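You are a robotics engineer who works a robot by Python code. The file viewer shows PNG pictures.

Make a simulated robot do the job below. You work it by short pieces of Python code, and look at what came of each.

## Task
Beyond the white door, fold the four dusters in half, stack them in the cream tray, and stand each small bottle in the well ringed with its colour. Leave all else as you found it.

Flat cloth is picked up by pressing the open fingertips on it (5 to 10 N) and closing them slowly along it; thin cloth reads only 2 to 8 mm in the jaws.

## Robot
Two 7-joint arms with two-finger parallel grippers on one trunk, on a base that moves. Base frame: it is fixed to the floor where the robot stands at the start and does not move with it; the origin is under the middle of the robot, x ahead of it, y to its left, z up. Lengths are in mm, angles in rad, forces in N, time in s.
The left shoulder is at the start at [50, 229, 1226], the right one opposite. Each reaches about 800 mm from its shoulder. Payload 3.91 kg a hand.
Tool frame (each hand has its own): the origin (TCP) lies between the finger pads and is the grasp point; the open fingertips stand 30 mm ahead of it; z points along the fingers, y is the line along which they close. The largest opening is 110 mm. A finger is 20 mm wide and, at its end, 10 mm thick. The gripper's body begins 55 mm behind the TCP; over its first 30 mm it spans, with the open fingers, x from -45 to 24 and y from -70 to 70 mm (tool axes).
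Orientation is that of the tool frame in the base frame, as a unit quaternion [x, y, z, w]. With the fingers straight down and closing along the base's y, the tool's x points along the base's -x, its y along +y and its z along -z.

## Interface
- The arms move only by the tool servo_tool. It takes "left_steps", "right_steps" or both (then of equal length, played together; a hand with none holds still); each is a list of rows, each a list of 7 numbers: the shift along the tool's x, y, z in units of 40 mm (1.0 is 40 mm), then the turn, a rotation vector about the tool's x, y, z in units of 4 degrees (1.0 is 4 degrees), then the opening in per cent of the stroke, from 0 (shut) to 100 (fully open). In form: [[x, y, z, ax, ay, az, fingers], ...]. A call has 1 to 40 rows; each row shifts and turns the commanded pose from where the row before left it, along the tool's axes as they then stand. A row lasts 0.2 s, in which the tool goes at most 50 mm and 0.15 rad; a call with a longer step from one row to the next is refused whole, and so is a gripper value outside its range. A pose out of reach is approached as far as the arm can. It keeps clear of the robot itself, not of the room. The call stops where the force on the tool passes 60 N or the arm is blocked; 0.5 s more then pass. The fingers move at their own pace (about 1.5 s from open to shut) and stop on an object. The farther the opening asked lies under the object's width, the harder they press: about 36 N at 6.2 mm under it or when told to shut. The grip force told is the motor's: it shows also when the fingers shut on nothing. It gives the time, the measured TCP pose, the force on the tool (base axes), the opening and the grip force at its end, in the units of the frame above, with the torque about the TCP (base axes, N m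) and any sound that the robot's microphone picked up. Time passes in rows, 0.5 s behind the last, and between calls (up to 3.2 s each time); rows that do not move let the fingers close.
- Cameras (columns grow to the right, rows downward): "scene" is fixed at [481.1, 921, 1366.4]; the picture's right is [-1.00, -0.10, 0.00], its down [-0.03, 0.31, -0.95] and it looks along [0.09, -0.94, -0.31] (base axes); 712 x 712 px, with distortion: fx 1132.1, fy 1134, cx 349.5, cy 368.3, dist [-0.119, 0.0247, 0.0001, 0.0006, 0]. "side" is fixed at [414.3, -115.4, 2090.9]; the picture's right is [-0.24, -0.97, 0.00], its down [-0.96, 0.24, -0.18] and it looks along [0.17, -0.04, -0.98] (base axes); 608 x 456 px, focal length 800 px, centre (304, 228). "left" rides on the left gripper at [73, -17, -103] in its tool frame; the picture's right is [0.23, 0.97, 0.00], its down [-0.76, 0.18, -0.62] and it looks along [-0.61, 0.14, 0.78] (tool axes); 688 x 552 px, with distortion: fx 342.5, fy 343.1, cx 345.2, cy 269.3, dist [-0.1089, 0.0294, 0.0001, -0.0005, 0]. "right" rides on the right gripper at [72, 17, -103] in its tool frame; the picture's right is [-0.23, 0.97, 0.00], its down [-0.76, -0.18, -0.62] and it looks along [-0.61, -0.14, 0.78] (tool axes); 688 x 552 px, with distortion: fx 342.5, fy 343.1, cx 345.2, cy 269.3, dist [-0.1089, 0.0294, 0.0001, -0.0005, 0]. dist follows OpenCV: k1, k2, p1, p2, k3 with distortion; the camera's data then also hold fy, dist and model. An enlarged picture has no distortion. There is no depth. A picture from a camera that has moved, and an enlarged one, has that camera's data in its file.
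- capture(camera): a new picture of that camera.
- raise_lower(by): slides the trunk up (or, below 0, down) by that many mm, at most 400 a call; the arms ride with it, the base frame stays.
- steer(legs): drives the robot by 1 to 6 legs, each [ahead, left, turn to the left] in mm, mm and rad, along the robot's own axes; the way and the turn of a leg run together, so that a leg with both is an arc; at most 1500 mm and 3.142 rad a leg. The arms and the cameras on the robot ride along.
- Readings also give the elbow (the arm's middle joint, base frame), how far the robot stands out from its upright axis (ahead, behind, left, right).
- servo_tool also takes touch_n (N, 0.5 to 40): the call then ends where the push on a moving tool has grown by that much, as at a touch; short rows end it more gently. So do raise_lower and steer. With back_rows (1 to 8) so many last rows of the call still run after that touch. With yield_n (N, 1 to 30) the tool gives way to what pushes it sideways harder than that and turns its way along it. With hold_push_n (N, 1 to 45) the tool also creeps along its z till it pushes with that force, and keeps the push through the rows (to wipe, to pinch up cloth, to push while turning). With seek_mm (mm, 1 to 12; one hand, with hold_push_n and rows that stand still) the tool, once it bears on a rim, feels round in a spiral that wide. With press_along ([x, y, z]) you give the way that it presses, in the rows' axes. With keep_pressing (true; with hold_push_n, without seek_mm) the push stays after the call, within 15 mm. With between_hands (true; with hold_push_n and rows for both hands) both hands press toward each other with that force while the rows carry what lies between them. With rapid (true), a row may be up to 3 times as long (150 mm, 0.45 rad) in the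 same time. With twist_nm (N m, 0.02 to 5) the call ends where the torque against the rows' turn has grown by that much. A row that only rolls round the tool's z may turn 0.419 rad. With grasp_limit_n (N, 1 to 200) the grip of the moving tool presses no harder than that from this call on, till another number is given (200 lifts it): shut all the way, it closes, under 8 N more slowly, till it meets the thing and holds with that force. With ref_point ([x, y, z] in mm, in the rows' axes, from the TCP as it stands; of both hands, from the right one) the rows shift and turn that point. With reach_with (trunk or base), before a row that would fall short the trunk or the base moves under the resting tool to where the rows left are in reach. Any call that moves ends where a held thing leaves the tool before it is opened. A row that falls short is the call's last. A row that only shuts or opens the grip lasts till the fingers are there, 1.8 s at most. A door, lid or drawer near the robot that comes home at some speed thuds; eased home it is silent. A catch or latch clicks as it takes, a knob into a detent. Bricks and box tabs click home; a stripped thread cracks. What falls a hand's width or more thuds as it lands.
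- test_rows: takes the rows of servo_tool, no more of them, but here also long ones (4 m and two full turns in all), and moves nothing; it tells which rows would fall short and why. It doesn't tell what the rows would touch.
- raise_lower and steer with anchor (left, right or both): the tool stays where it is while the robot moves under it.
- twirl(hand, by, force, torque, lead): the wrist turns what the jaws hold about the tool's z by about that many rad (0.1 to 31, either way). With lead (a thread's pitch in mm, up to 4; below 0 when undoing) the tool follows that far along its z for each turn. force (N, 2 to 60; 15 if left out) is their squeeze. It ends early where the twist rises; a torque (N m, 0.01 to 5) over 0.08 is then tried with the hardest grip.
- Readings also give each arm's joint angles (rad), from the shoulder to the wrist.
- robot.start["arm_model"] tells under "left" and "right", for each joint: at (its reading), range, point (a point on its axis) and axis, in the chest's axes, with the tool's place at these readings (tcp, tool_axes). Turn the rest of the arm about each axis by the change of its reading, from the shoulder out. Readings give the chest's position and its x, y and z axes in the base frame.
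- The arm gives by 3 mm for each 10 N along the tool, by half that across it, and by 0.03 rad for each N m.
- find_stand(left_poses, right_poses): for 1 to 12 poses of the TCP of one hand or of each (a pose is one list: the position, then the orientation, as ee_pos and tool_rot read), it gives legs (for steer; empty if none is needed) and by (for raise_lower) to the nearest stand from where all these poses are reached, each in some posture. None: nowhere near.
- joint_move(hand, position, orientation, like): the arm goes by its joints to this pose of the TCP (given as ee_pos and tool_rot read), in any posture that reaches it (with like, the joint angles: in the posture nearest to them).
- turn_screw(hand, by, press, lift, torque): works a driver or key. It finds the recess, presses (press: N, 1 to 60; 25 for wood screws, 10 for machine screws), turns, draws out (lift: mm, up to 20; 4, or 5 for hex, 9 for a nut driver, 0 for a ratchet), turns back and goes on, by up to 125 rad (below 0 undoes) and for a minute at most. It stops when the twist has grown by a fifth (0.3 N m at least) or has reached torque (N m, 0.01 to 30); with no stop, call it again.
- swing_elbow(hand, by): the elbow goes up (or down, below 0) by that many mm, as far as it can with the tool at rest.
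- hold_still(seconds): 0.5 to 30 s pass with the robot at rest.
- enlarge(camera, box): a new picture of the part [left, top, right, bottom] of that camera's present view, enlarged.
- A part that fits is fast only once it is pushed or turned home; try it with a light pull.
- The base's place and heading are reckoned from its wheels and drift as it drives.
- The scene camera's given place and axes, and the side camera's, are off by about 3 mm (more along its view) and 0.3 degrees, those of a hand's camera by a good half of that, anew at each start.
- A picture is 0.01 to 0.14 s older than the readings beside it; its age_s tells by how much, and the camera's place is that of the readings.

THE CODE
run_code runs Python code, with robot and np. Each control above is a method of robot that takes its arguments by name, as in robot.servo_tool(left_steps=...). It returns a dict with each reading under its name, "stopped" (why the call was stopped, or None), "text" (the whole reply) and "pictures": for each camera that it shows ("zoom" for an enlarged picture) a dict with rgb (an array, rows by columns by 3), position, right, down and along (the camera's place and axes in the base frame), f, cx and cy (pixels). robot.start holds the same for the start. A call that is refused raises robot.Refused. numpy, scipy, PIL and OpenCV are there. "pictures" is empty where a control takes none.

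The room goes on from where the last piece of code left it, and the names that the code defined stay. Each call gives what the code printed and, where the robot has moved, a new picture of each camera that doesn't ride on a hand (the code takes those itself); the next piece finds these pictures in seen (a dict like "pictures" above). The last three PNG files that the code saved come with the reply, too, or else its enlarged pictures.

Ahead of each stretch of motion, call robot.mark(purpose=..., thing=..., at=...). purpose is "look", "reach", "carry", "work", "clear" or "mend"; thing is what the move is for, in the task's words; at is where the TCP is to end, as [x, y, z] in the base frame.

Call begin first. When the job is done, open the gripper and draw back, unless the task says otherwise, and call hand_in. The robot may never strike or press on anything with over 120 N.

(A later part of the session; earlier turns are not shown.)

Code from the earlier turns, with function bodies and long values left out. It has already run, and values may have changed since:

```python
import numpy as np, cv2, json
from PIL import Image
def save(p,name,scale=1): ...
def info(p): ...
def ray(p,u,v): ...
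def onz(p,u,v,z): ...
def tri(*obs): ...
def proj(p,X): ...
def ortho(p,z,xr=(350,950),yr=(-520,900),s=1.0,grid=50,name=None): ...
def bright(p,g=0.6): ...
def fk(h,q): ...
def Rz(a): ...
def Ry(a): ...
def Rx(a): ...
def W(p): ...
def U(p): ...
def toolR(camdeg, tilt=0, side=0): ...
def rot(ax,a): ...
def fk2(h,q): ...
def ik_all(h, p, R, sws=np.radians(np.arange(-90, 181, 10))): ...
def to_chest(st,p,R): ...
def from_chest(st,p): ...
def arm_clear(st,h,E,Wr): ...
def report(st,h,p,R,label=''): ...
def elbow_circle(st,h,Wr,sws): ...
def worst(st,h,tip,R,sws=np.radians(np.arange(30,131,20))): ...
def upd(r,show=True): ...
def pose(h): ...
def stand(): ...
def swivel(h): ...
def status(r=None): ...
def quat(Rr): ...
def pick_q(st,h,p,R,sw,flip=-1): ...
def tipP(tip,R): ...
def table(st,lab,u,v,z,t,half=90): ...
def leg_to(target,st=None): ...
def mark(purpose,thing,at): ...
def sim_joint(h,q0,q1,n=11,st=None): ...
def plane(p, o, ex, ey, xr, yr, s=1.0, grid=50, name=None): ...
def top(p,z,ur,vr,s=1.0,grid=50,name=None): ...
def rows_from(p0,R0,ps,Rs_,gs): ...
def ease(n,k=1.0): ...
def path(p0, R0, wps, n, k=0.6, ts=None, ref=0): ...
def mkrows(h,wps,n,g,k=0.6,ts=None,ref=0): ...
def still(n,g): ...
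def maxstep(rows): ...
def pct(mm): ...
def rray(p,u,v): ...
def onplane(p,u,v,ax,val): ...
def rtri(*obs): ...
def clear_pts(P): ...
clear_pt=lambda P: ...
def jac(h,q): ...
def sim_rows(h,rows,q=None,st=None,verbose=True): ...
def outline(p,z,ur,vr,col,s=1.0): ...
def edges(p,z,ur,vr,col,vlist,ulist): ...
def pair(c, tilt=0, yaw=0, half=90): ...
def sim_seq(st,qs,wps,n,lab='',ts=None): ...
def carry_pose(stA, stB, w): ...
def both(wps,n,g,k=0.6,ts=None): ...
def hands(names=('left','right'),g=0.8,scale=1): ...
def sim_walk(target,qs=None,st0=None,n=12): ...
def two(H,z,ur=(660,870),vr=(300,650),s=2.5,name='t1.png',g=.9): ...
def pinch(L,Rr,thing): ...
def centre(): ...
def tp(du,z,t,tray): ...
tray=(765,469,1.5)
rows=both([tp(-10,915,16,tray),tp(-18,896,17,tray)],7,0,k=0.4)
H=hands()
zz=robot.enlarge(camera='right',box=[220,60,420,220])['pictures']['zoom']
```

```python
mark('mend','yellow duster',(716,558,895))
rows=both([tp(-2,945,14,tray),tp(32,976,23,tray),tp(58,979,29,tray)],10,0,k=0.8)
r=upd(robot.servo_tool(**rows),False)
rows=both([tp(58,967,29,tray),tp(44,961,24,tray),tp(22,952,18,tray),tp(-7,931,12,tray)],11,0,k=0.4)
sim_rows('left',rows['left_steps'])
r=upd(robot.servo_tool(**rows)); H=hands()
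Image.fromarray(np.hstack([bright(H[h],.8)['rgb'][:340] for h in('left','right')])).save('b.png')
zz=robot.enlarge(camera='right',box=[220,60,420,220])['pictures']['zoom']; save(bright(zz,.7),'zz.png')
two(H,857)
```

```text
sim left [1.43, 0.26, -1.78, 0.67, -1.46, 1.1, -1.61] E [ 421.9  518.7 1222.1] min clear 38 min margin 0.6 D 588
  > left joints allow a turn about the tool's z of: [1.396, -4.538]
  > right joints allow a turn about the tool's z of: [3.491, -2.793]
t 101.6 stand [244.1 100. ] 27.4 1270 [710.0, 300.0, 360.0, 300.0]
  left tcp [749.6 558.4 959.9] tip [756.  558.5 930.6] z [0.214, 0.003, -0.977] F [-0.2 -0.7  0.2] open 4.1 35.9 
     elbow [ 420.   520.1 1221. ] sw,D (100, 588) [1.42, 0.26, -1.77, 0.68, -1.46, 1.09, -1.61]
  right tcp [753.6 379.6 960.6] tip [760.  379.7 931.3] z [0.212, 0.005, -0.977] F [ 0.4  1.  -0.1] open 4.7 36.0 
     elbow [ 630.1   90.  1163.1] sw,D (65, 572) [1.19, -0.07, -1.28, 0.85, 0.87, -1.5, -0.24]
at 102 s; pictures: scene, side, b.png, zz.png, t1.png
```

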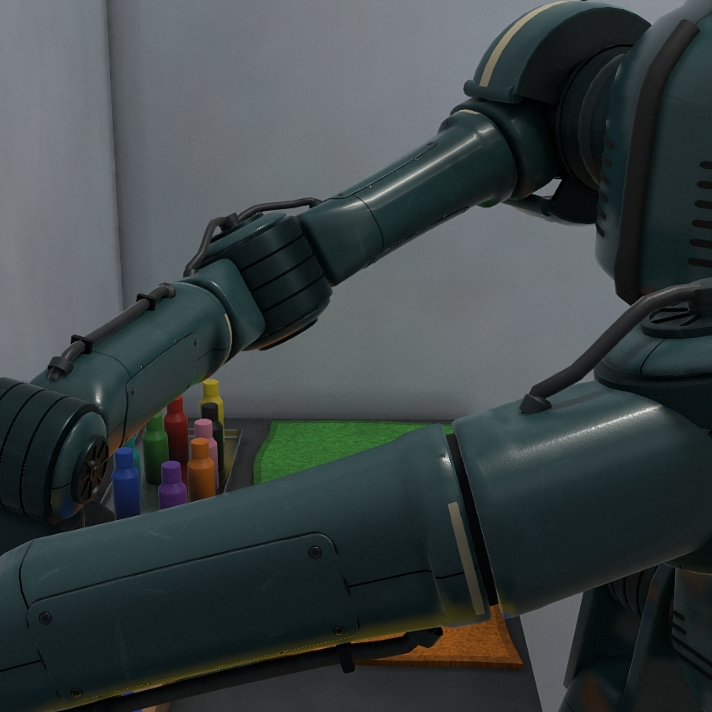

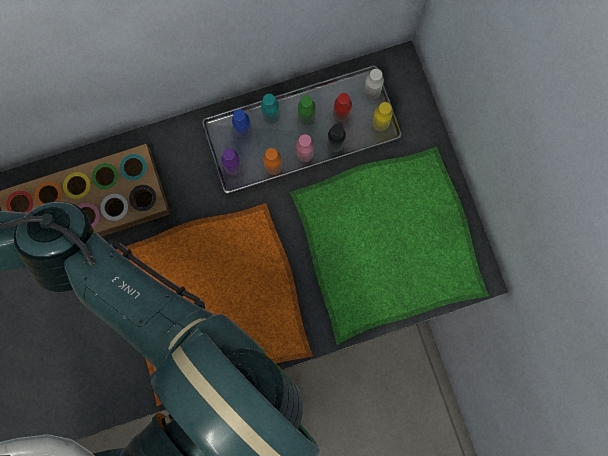

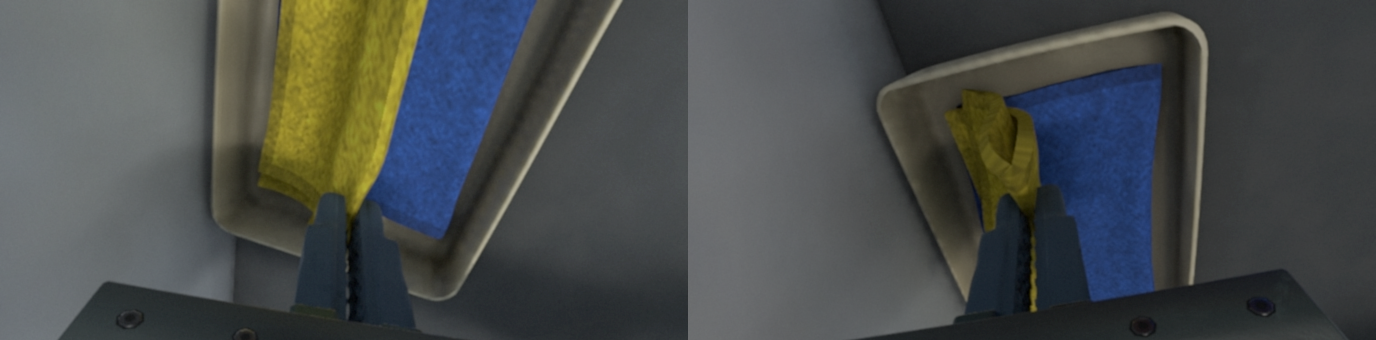

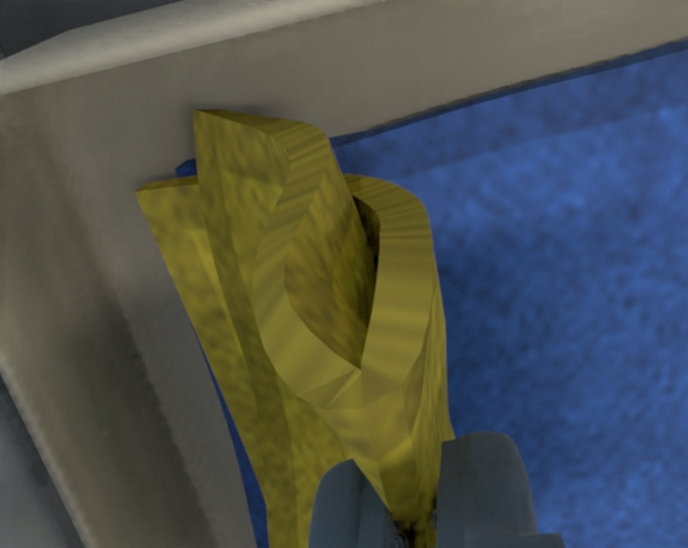

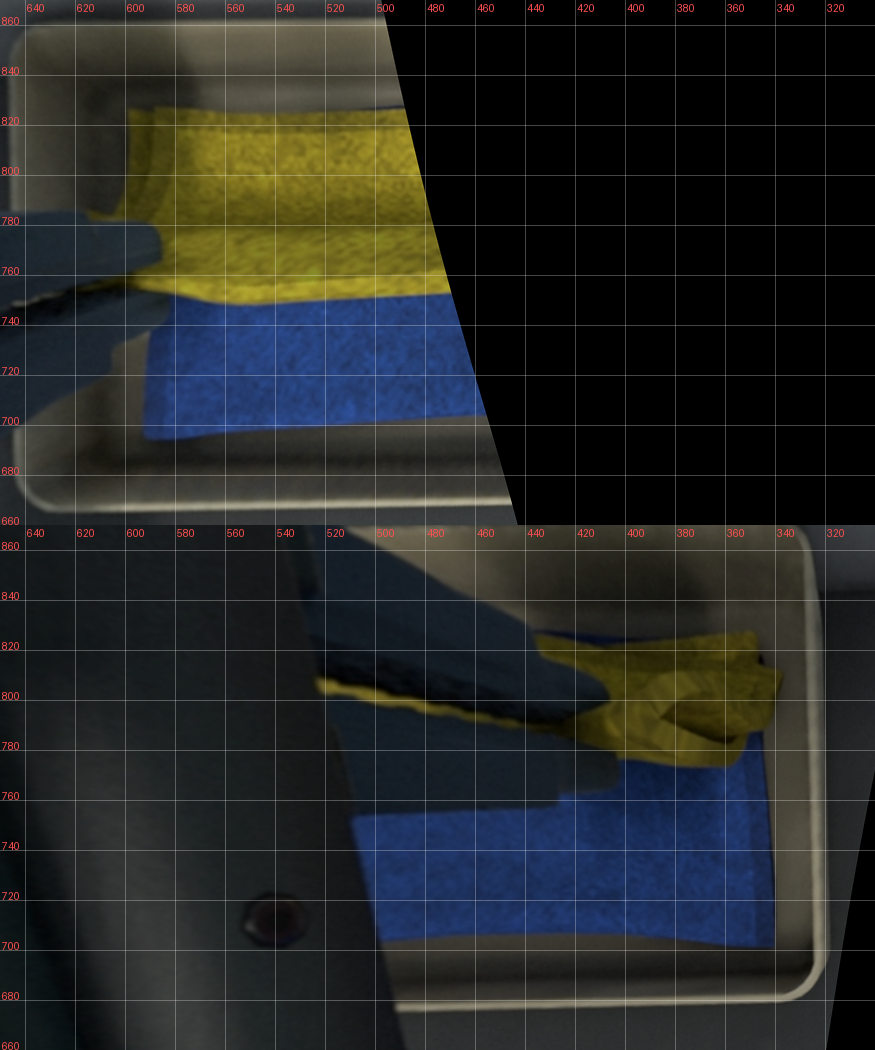

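```python
mark('carry','yellow duster',(716,558,895))
rows=both([tp(-30,899,9,tray),tp(-50,864,7,tray)],8,0,k=0.4)
sim_rows('left',rows['left_steps'])
r=upd(robot.servo_tool(**rows)); H=hands()
Image.fromarray(np.hstack([bright(H[h],.8)['rgb'][:340] for h in('left','right')])).save('b.png')
zz=robot.enlarge(camera='right',box=[100,80,400,280])['pictures']['zoom']; save(bright(zz,.7),'zz.png')
two(H,859)
```

```text
sim left [1.33, 0.3, -1.82, 0.72, -1.49, 1.06, -1.59] E [ 408.4  525.4 1192.9] min clear 22 min margin 0.66 D 584
  > left joints allow a turn about the tool's z of: [1.396, -4.538]
  > right joints allow a turn about the tool's z of: [3.491, -2.793]
t 103.6 stand [243.9  99.8] 27.4 1270 [680.0, 300.0, 370.0, 300.0]
  left tcp [708.6 558.6 894.3] tip [712.1 558.8 864.5] z [0.117, 0.006, -0.993] F [ 0.  -0.7  1.2] open 4.1 35.7 
     elbow [ 410.3  524.8 1196.9] sw,D (105, 585) [1.34, 0.29, -1.86, 0.72, -1.44, 1.06, -1.6]
  right tcp [713.8 379.9 893.6] tip [717.5 380.  863.8] z [0.123, 0.004, -0.992] F [0.6 0.9 2.3] open 4.7 35.4 
     elbow [ 609.5   93.7 1130. ] sw,D (62, 578) [1.07, -0.12, -1.29, 0.79, 0.87, -1.42, -0.23]
at 104 s; pictures: scene, side, b.png, zz.png, t1.png
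```

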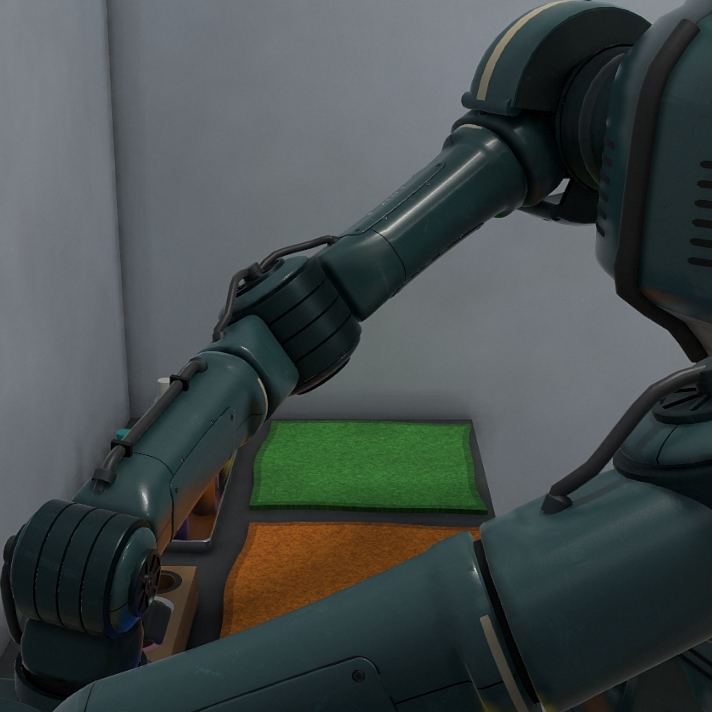

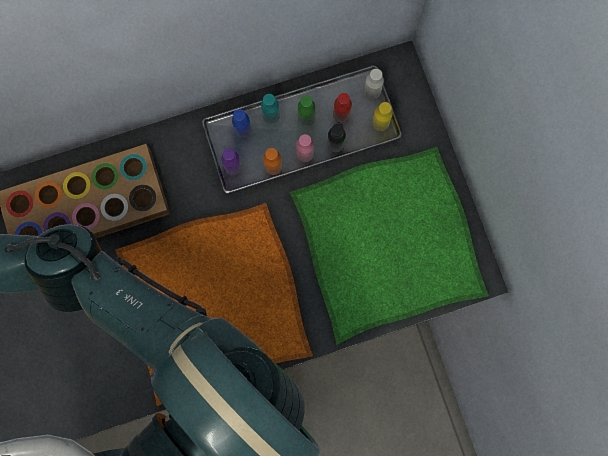

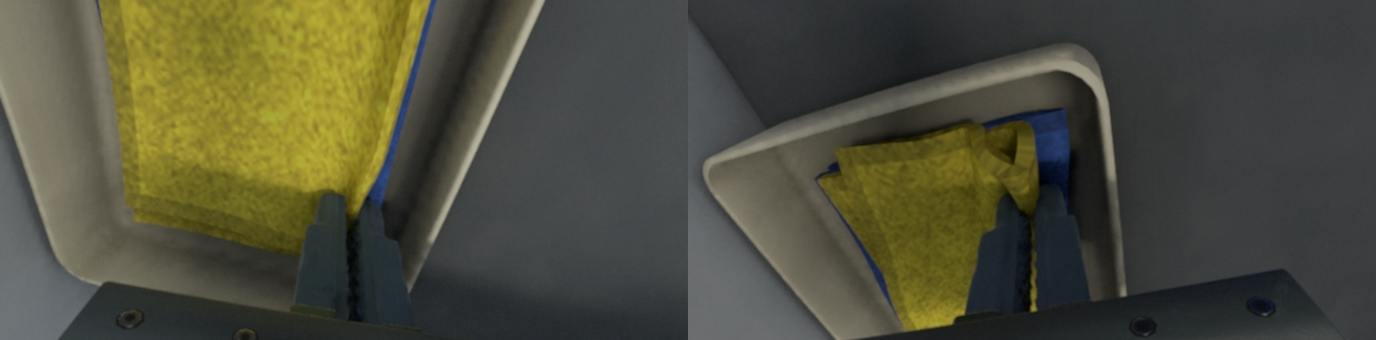

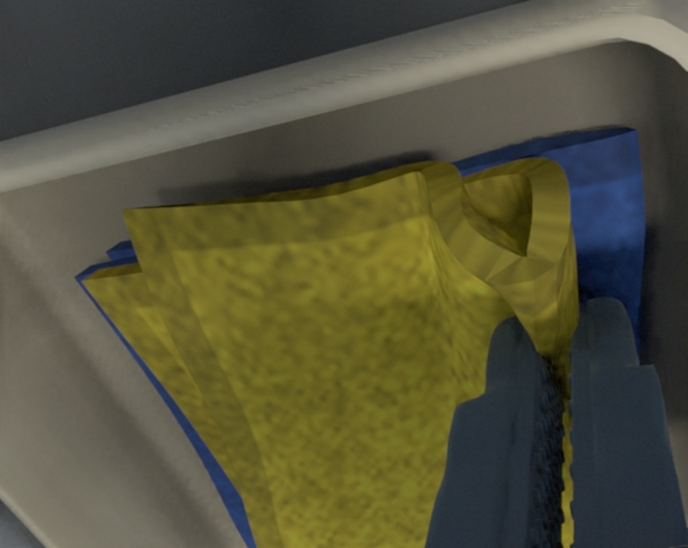

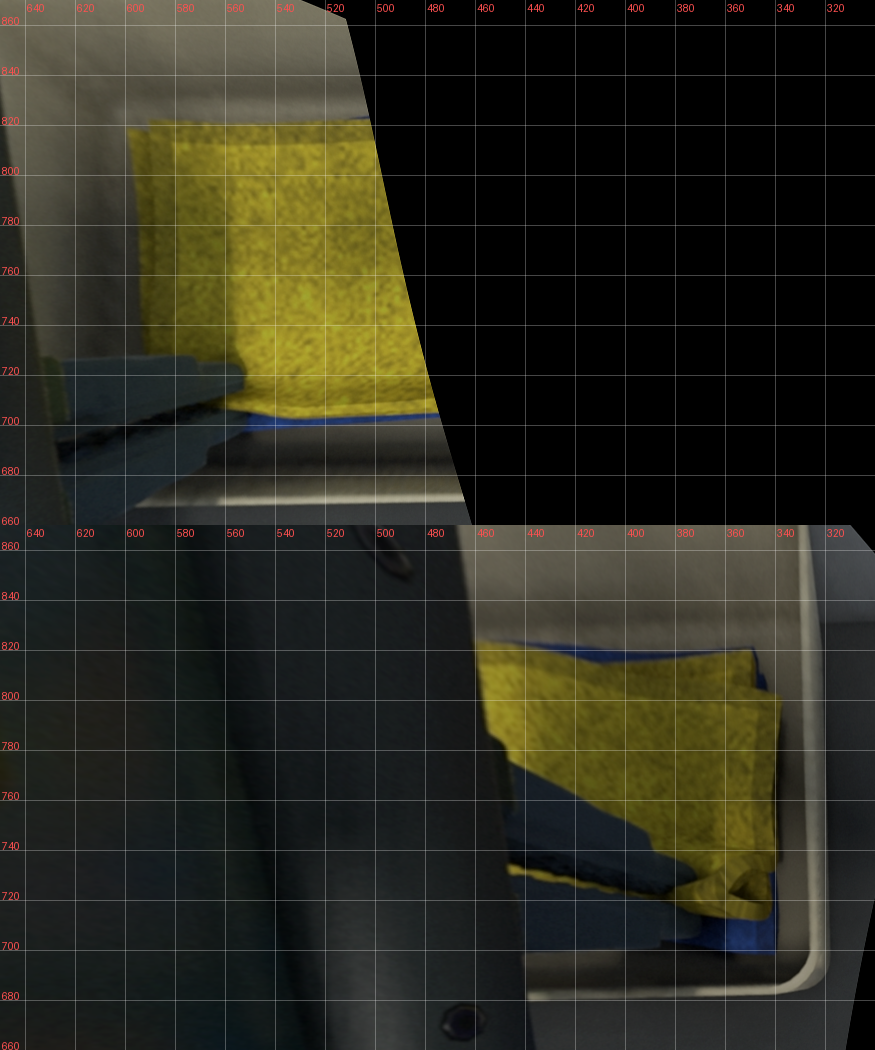

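```python
mark('clear','yellow duster',(715,557,975))
up=both([tp(-51,892,6,tray),tp(-45,948,3,tray)],7,pct(16))
rows={k:still(3,pct(16))+v for k,v in up.items()}
r=upd(robot.servo_tool(**rows)); H=hands()
Image.fromarray(np.hstack([bright(H[h],.8)['rgb'][:340] for h in('left','right')])).save('b.png')
zz=robot.enlarge(camera='right',box=[150,50,430,250])['pictures']['zoom']; save(bright(zz,.7),'zz.png')
two(H,859)
```

```text
> left joints allow a turn about the tool's z of: [1.396, -4.538]
  > right joints allow a turn about the tool's z of: [3.491, -2.793]
t 106.2 stand [243.9 100. ] 27.6 1270 [690.0, 300.0, 370.0, 300.0]
  left tcp [715.2 558.5 978. ] tip [717.  558.6 948.1] z [0.059, 0.001, -0.998] F [-0.4 -0.1  0.2] open 16.0 0.1 
     elbow [ 413.9  531.5 1240.9] sw,D (104, 580) [1.49, 0.31, -1.84, 0.78, -1.41, 1.25, -1.56]
  right tcp [721.1 378.8 977.9] tip [722.6 378.9 947.9] z [0.05, 0.003, -0.999] F [ 0.5  0.1 -0.3] open 15.7 0.2 
     elbow [ 629.8   89.  1160.9] sw,D (59, 566) [1.18, -0.07, -1.18, 0.9, 0.96, -1.61, -0.24]
at 106 s; pictures: scene, side, b.png, zz.png, t1.png
```

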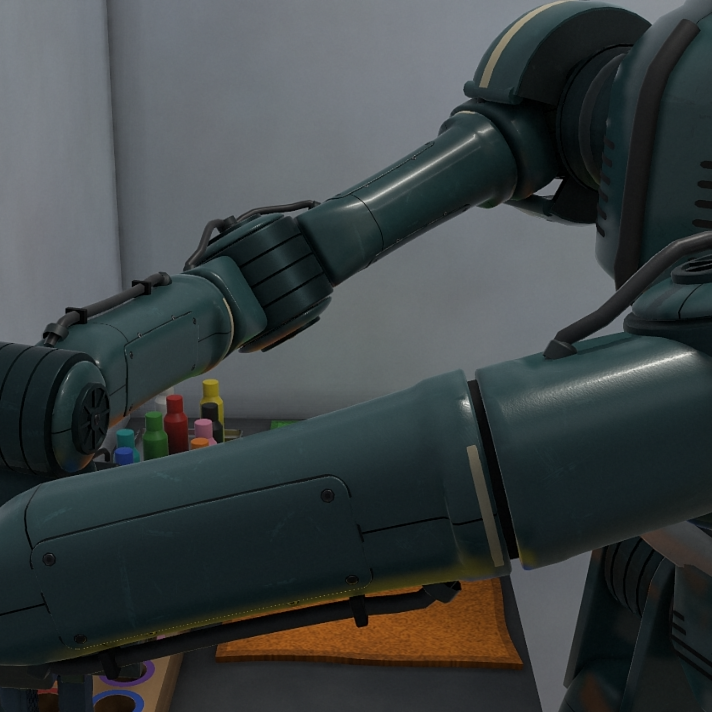

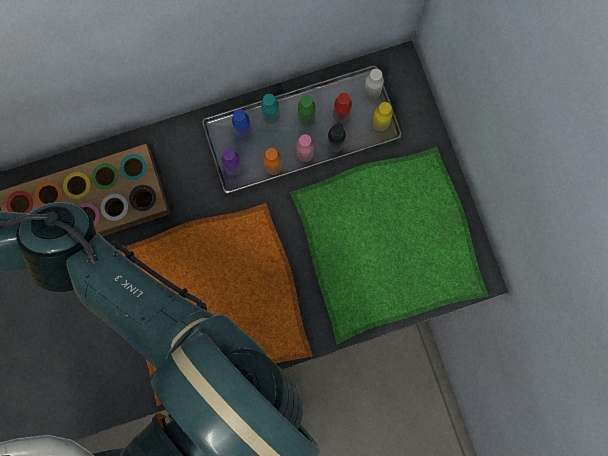

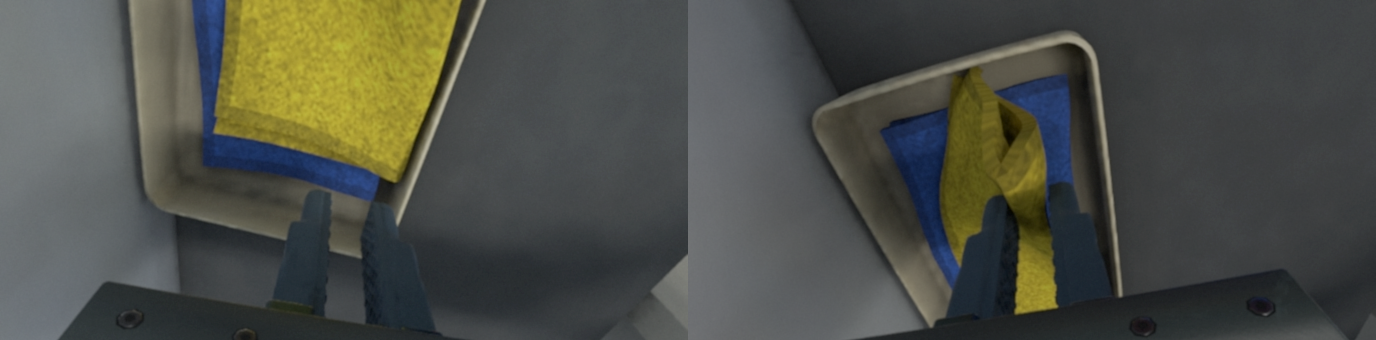

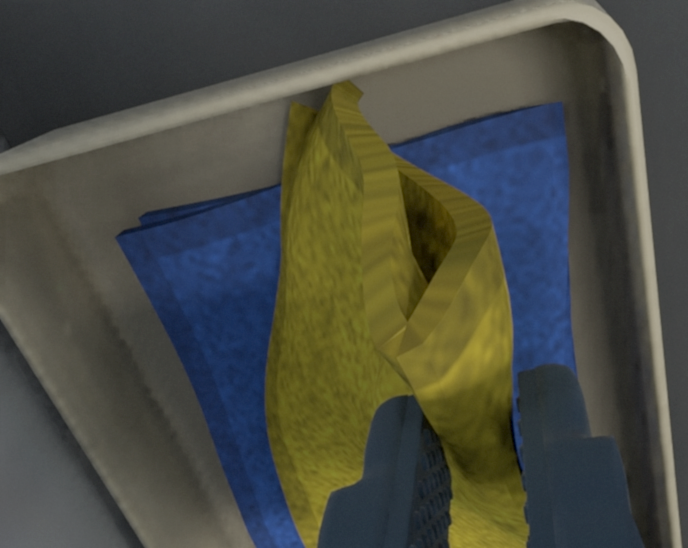

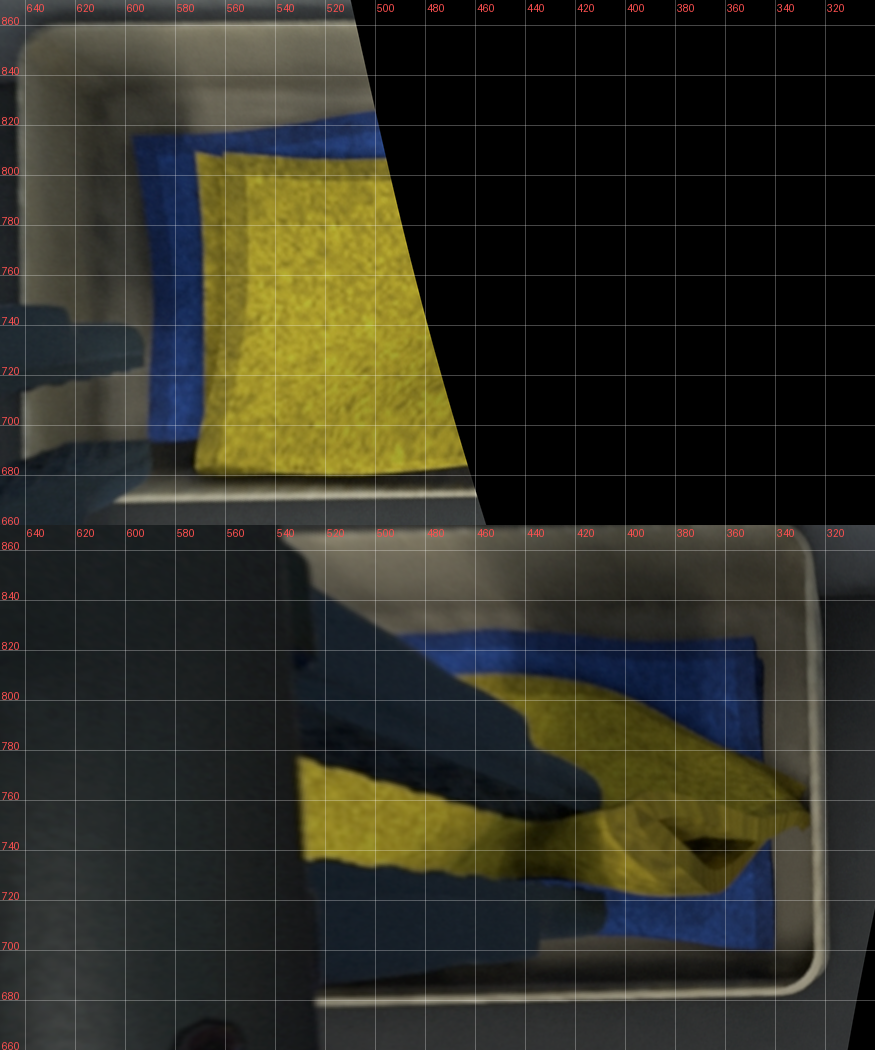

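```python
z_a=robot.enlarge(camera='right',box=[270,130,400,260])['pictures']['zoom']; save(bright(z_a,.6),'za.png')
z_b=robot.enlarge(camera='right',box=[230,170,450,330])['pictures']['zoom']; save(bright(z_b,.6),'zb.png')
z_c=robot.enlarge(camera='right',box=[230,50,370,160])['pictures']['zoom']; save(bright(z_c,.6),'zc.png')
p,R=pose('right')
for y in(-8,8):
    print([proj(z_a,W(p+R@np.array([x,y,30]))).round().tolist() for x in (-10,10)])
```

```text
[[[343.0, 440.0]], [[295.0, 280.0]]]
[[[485.0, 412.0]], [[448.0, 247.0]]]
at 106 s; pictures: za.png, zb.png, zc.png
```

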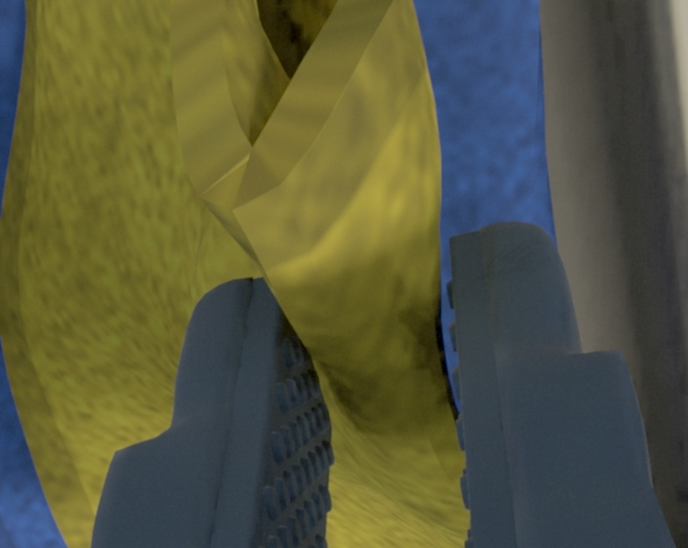

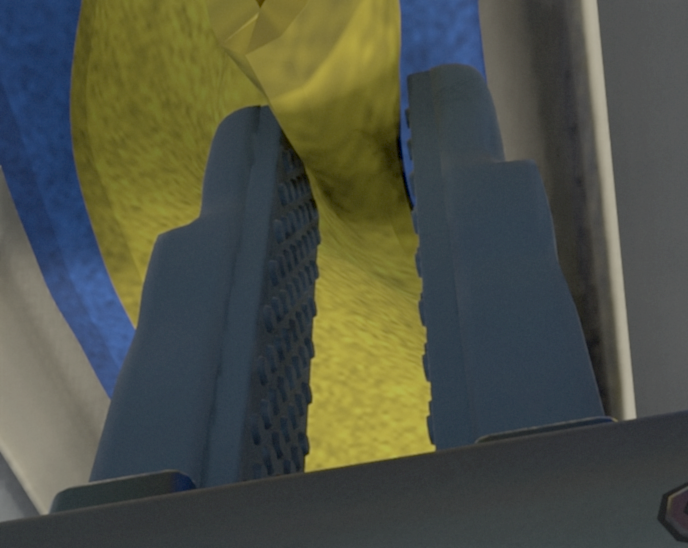

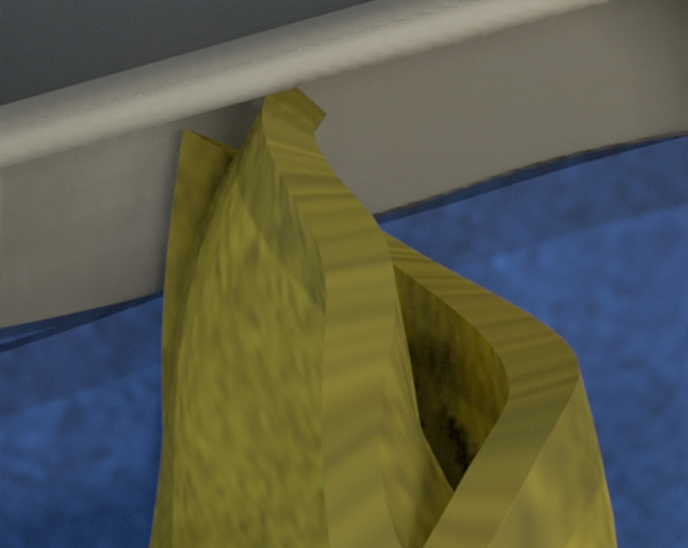

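```python
mark('mend','yellow duster',(722,550,888))
RL=toolR(-90+1.5,9)
rowsL=mkrows('left',[((721,551,868),RL)],7,pct(6),ref=30)
sim_rows('left',rowsL)
r=upd(robot.servo_tool(left_steps=rowsL,right_steps=still(7,0)),False)
r=upd(robot.servo_tool(left_steps=still(7,pct(6)),hold_push_n=2)); H=hands()
Image.fromarray(np.hstack([bright(H[h],.8)['rgb'][:340] for h in('left','right')])).save('b.png')
two(H,859)
```

```text
sim left [1.35, 0.3, -1.85, 0.75, -1.46, 1.02, -1.56] E [ 408.7  526.1 1197.9] min clear 22 min margin 0.7 D 582
  > left joints allow a turn about the tool's z of: [1.396, -4.538]
t 109.6 stand [243.9 100. ] 27.6 1270 [680.0, 300.0, 360.0, 300.0]
  left tcp [716.8 551.2 894.4] tip [721.2 551.1 864.7] z [0.147, -0.001, -0.989] F [-0.5  0.   0.7] open 6.3 0.2 
     elbow [ 412.1  521.7 1194.9] sw,D (104, 585) [1.34, 0.28, -1.84, 0.72, -1.46, 1.03, -1.58]
  right tcp [720.6 379.  978. ] tip [722.1 379.1 948. ] z [0.05, 0.003, -0.999] F [-0.4  0.2  0.1] open 6.5 4.3 
     elbow [ 629.8   89.  1160.9] sw,D (59, 566) [1.18, -0.07, -1.18, 0.9, 0.96, -1.61, -0.24]
at 110 s; pictures: scene, side, right.png, b.png, t1.png
```

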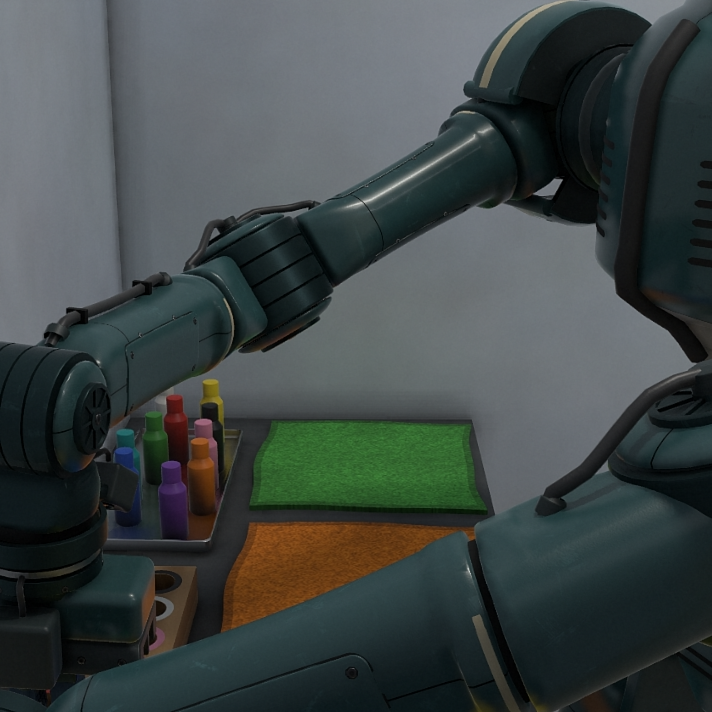

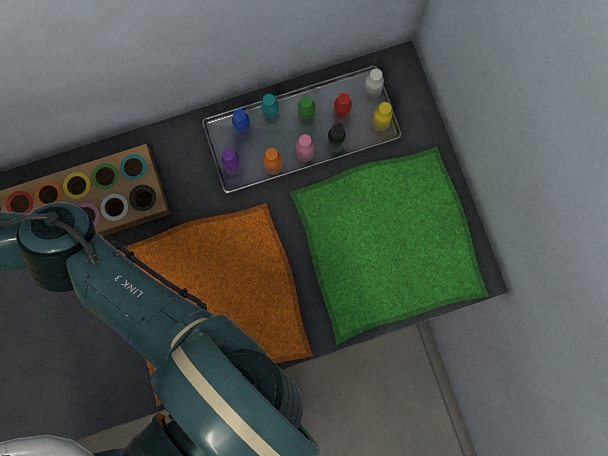

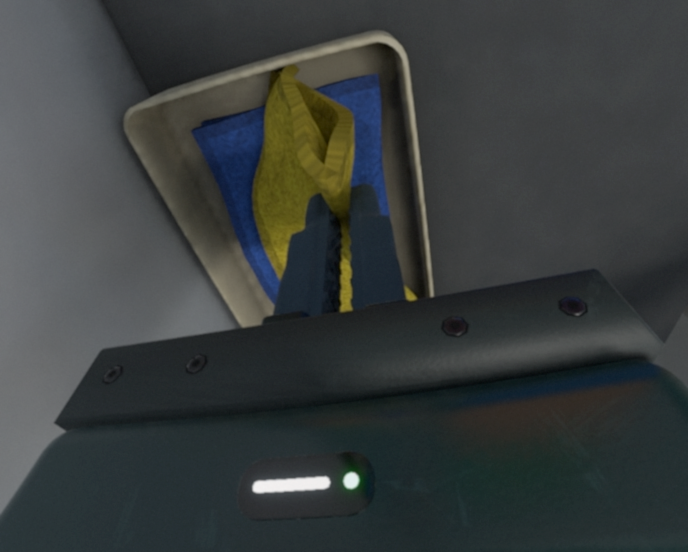

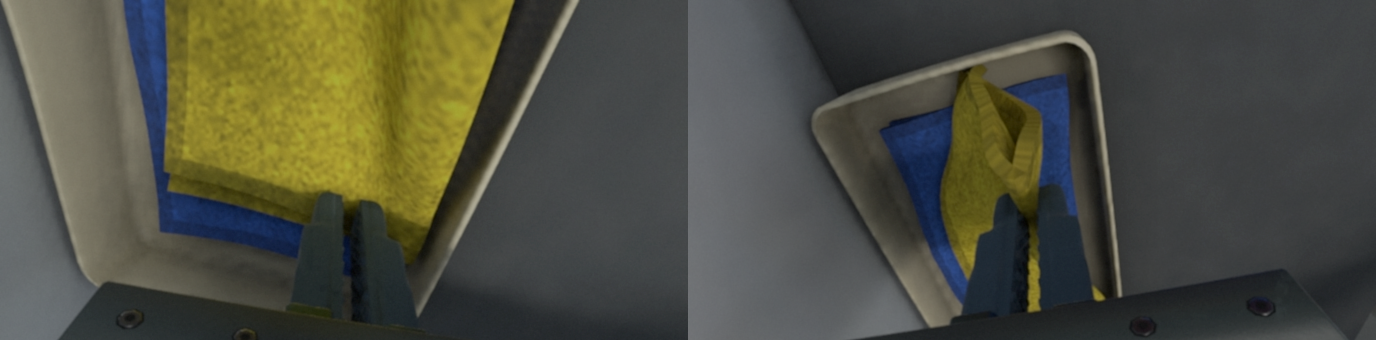

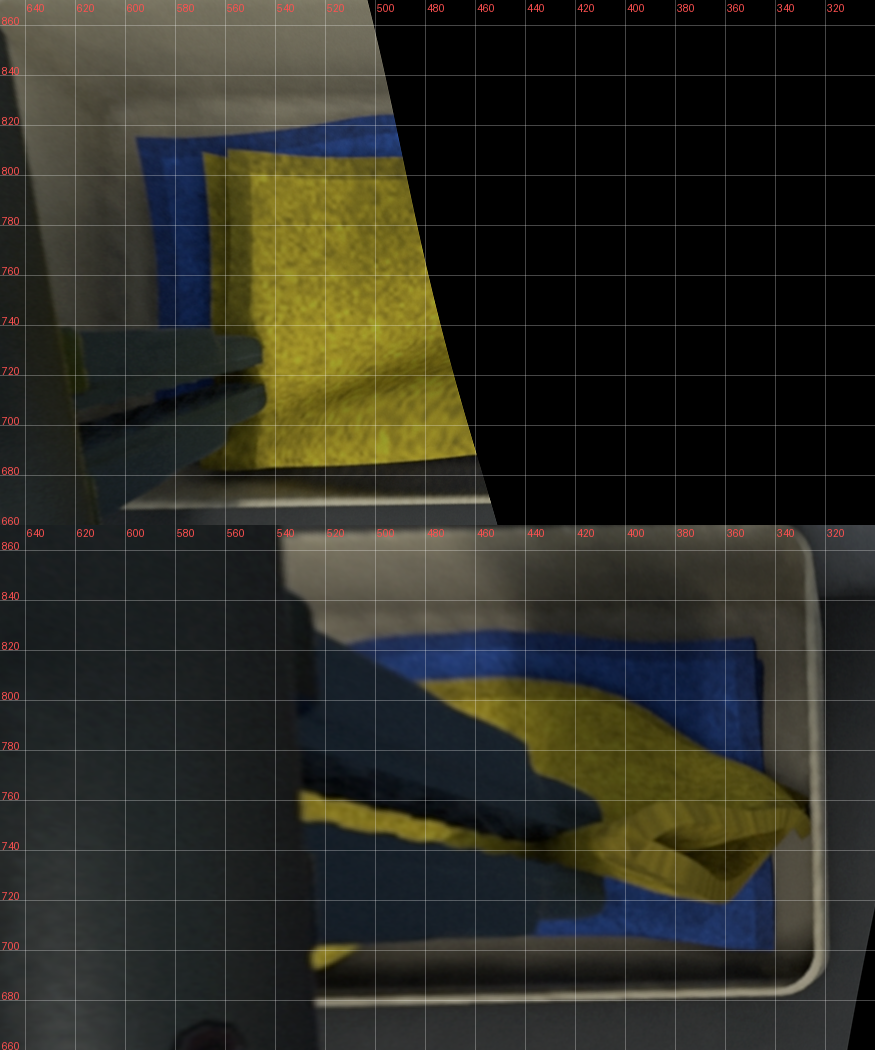

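```python
r=upd(robot.servo_tool(left_steps=still(5,pct(6)),hold_push_n=3.0),False); print(pose('left')[0],U(r['left_wrist_force']))
pL,RL=pose('left'); pR,RR=pose('right')
rowsL=mkrows('left',[(pL+[9,26,0],RL)],6,pct(6)); rowsR=mkrows('right',[(pR+[9,27,0],RR)],6,0)
sim_rows('left',rowsL)
r=upd(robot.servo_tool(left_steps=rowsL,right_steps=rowsR)); H=hands()
Image.fromarray(np.hstack([bright(H[h],.8)['rgb'][:340] for h in('left','right')])).save('b.png')
two(H,859)
```

```text
[717.4 551.1 892.2] [-1.   0.2  1.3]
sim left [1.29, 0.18, -1.79, 0.43, -1.41, 1.07, -1.79] E [ 427.4  495.2 1182.2] min clear 29 min margin 0.39 D 604
  > left joints allow a turn about the tool's z of: [1.222, -4.712]
  > right joints allow a turn about the tool's z of: [3.491, -2.618]
t 112.3 stand [244.  100.1] 27.6 1270 [700.0, 300.0, 330.0, 300.0]
  left tcp [725.7 577.7 891.4] tip [730.1 577.7 861.7] z [0.148, 0.0, -0.989] F [-0.3 -0.2  0.6] open 6.1 0.1 
     elbow [ 426.8  496.5 1182.9] sw,D (102, 604) [1.3, 0.19, -1.79, 0.44, -1.41, 1.07, -1.78]
  right tcp [729.5 406.3 977.8] tip [731.1 406.4 947.8] z [0.052, 0.003, -0.999] F [ 0.1 -0.3  0.2] open 6.5 4.0 
     elbow [ 607.1  127.9 1181.9] sw,D (59, 593) [1.24, -0.22, -1.18, 0.61, 0.96, -1.54, -0.35]
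at 112 s; pictures: scene, side, right.png, b.png, t1.png
```

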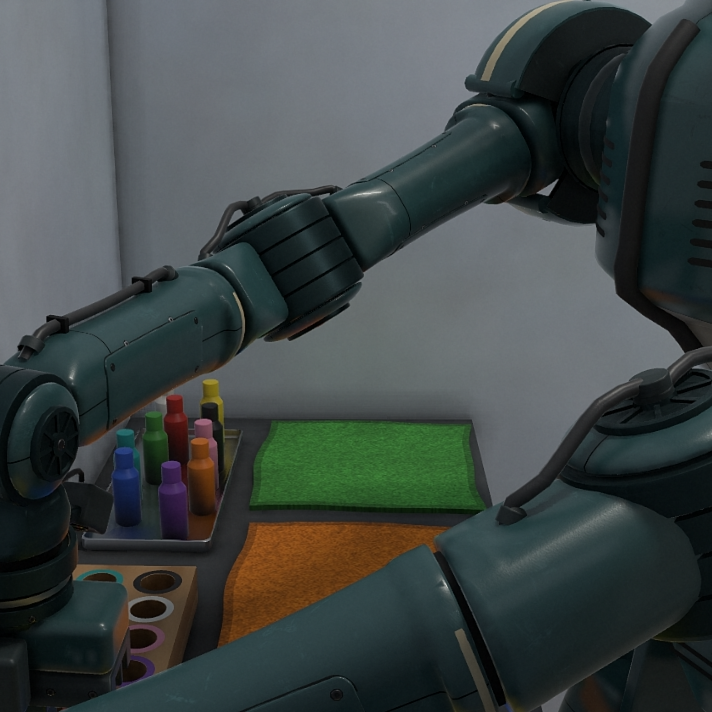

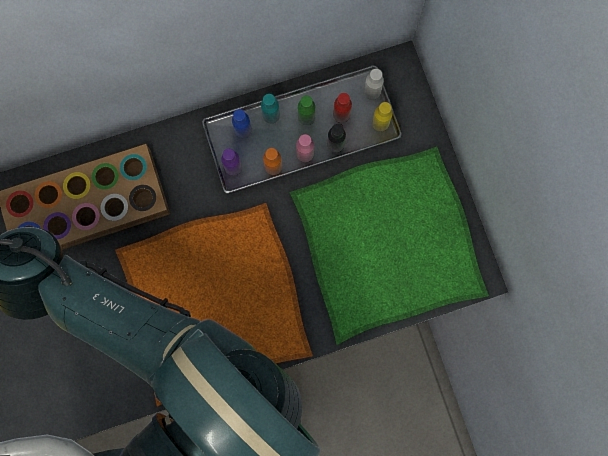

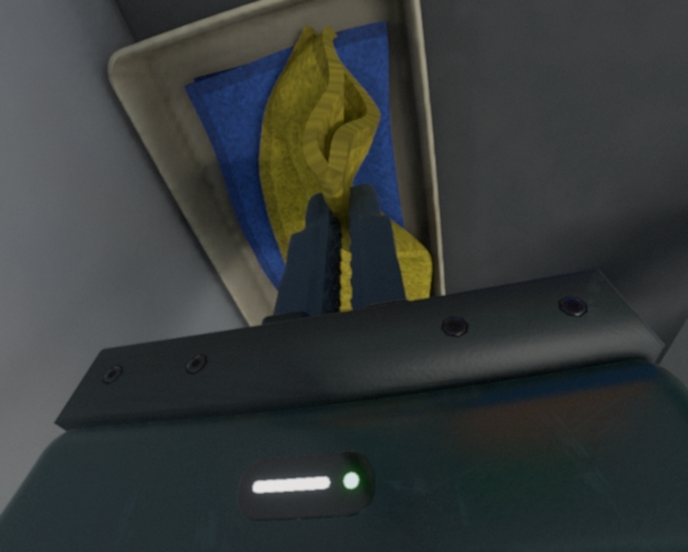

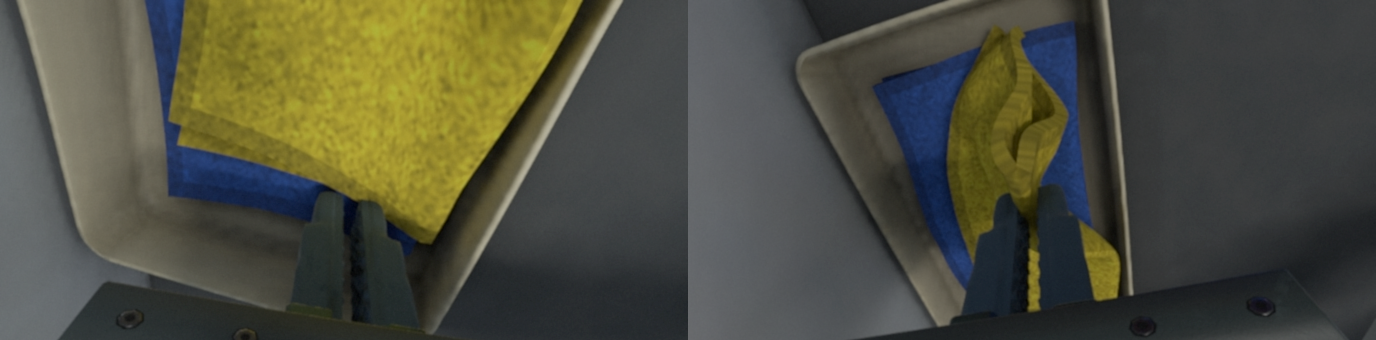

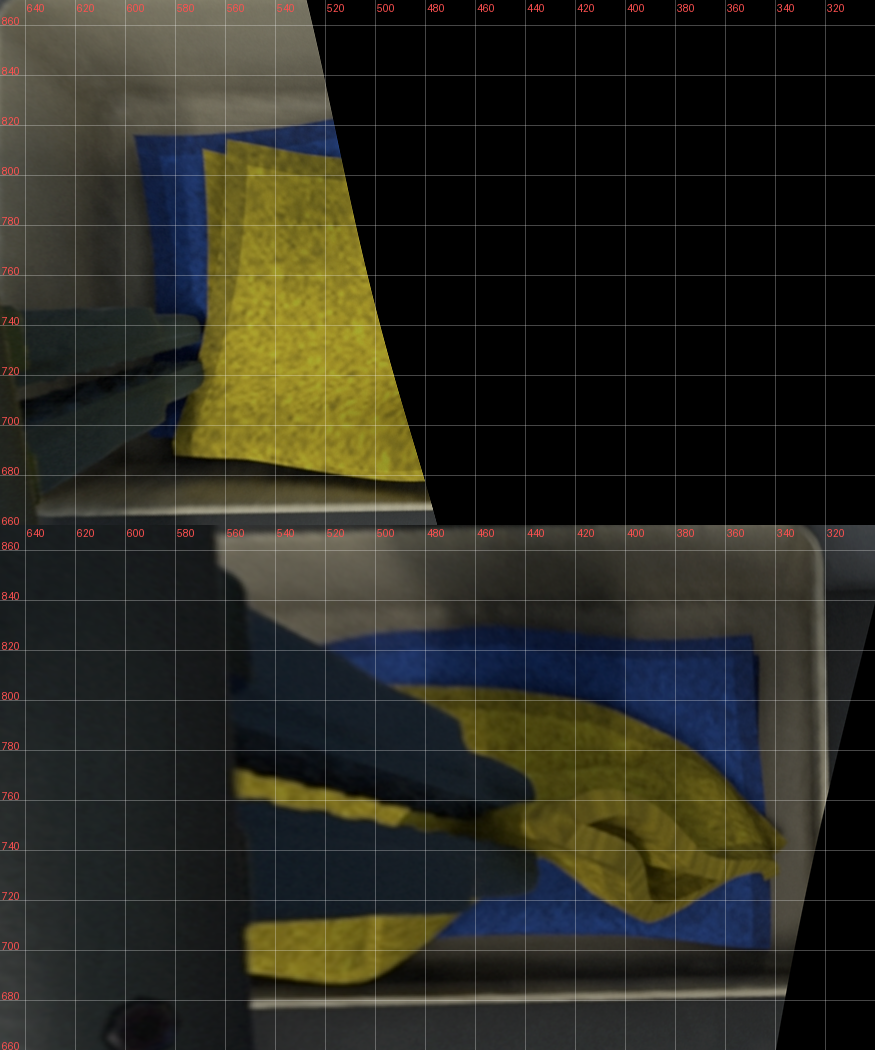

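```python
pL,RL=pose('left'); tipL=pL+30*RL[:,2]
for v in (545,535,520):
    rowsL=mkrows('left',[(tipL+[-3,-3,10],RL),((712,v,872),RL),((712,v,862),RL)],6,pct(6),ref=30)
    print(v,robot.test_rows(left_steps=rowsL)['text'])
r=upd(robot.servo_tool(right_steps=still(3,0),grasp_limit_n=200))
```

```text
545 every row is in reach
535 every row is in reach
520 every row is in reach
  > right joints allow a turn about the tool's z of: [3.491, -2.618]
t 113.0 stand [244.   99.9] 27.6 1270 [700.0, 300.0, 330.0, 300.0]
  left tcp [725.8 577.2 891.4] tip [730.2 577.3 861.7] z [0.148, 0.003, -0.989] F [-0.5 -0.1  0.5] open 6.1 0.1 
     elbow [ 427.2  497.4 1183. ] sw,D (103, 604) [1.3, 0.19, -1.79, 0.44, -1.41, 1.07, -1.78]
  right tcp [729.5 406.3 977.9] tip [731.1 406.3 947.9] z [0.054, 0.001, -0.999] F [ 0.1 -0.   0.2] open 6.5 4.5 
     elbow [ 607.1  126.9 1182. ] sw,D (59, 593) [1.24, -0.22, -1.18, 0.61, 0.96, -1.54, -0.35]
at 113 s; pictures: scene, side
```

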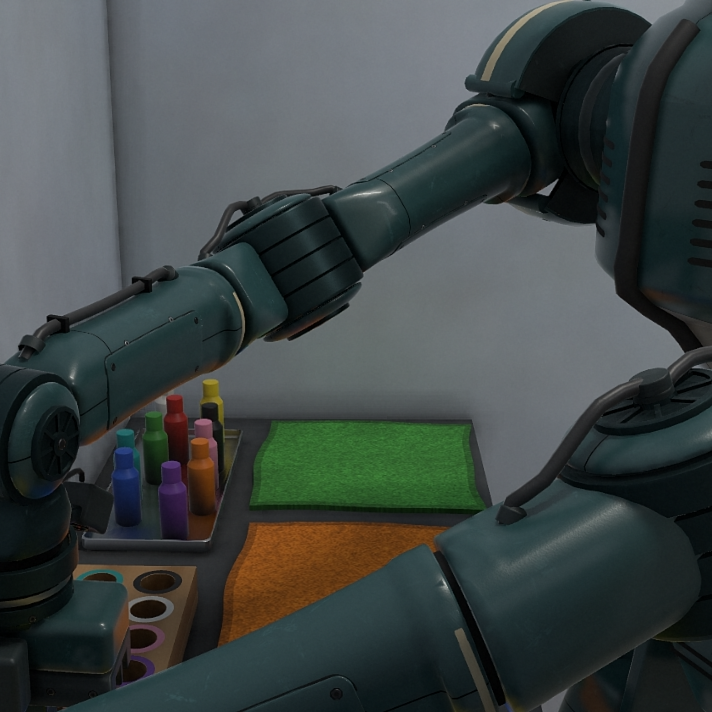

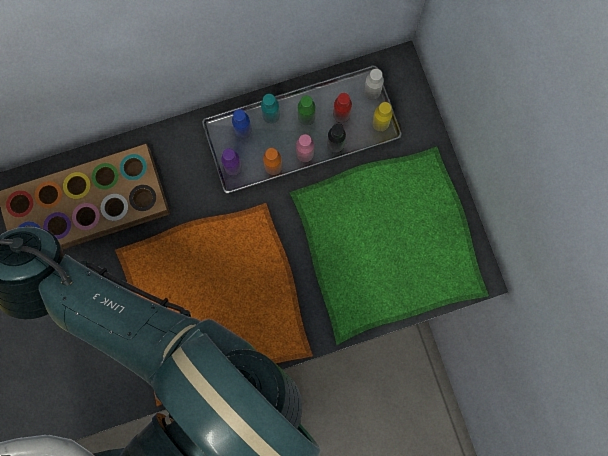

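```python
mark('mend','yellow duster',(785,398,1000))
RL=toolR(-90+1.5,5); RR=toolR(-90+1.5,21)
rowsL=mkrows('left',[((728,575,885),RL),((724,556,920),RL)],9,[pct(6)]*3+[pct(45)]*6,ref=30)
rowsR=mkrows('right',[((755,402,972),toolR(-88.5,11)),((795,398,974),RR)],9,0,ref=30)
sim_rows('left',rowsL); sim_rows('right',rowsR); print(robot.test_rows(left_steps=rowsL,right_steps=rowsR)['text'])
r=upd(robot.servo_tool(left_steps=rowsL,right_steps=rowsR)); H=hands()
two(H,859)
```

```text
sim left [1.43, 0.28, -1.82, 0.71, -1.43, 1.19, -1.59] E [ 417.4  523.5 1222.8] min clear 32 min margin 0.38 D 585
sim right [1.28, -0.14, -1.29, 0.73, 0.79, -1.48, -0.26] E [ 624.5  112.1 1189.1] min clear 81 min margin 0.19 D 583
every row is in reach
  > left joints allow a turn about the tool's z of: [1.396, -4.538]
  > right joints allow a turn about the tool's z of: [3.491, -2.793]
t 115.3 stand [244.1 100. ] 27.6 1270 [690.0, 300.0, 360.0, 300.0]
  left tcp [721.8 556.4 950.6] tip [724.6 556.4 920.7] z [0.095, -0.001, -0.996] F [-0.3  0.1  0.3] open 45.4 0.1 
     elbow [ 416.2  525.4 1223.2] sw,D (103, 584) [1.43, 0.28, -1.82, 0.72, -1.44, 1.19, -1.59]
  right tcp [ 784.6  398.4 1001.4] tip [795.4 398.3 973.4] z [0.358, -0.003, -0.934] F [-0.1 -0.2  0.2] open 6.5 4.4 
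     elbow [ 623.   113.7 1188.9] sw,D (67, 584) [1.28, -0.15, -1.28, 0.72, 0.78, -1.48, -0.27]
at 116 s; pictures: scene, side, left.png, right.png, t1.png
```

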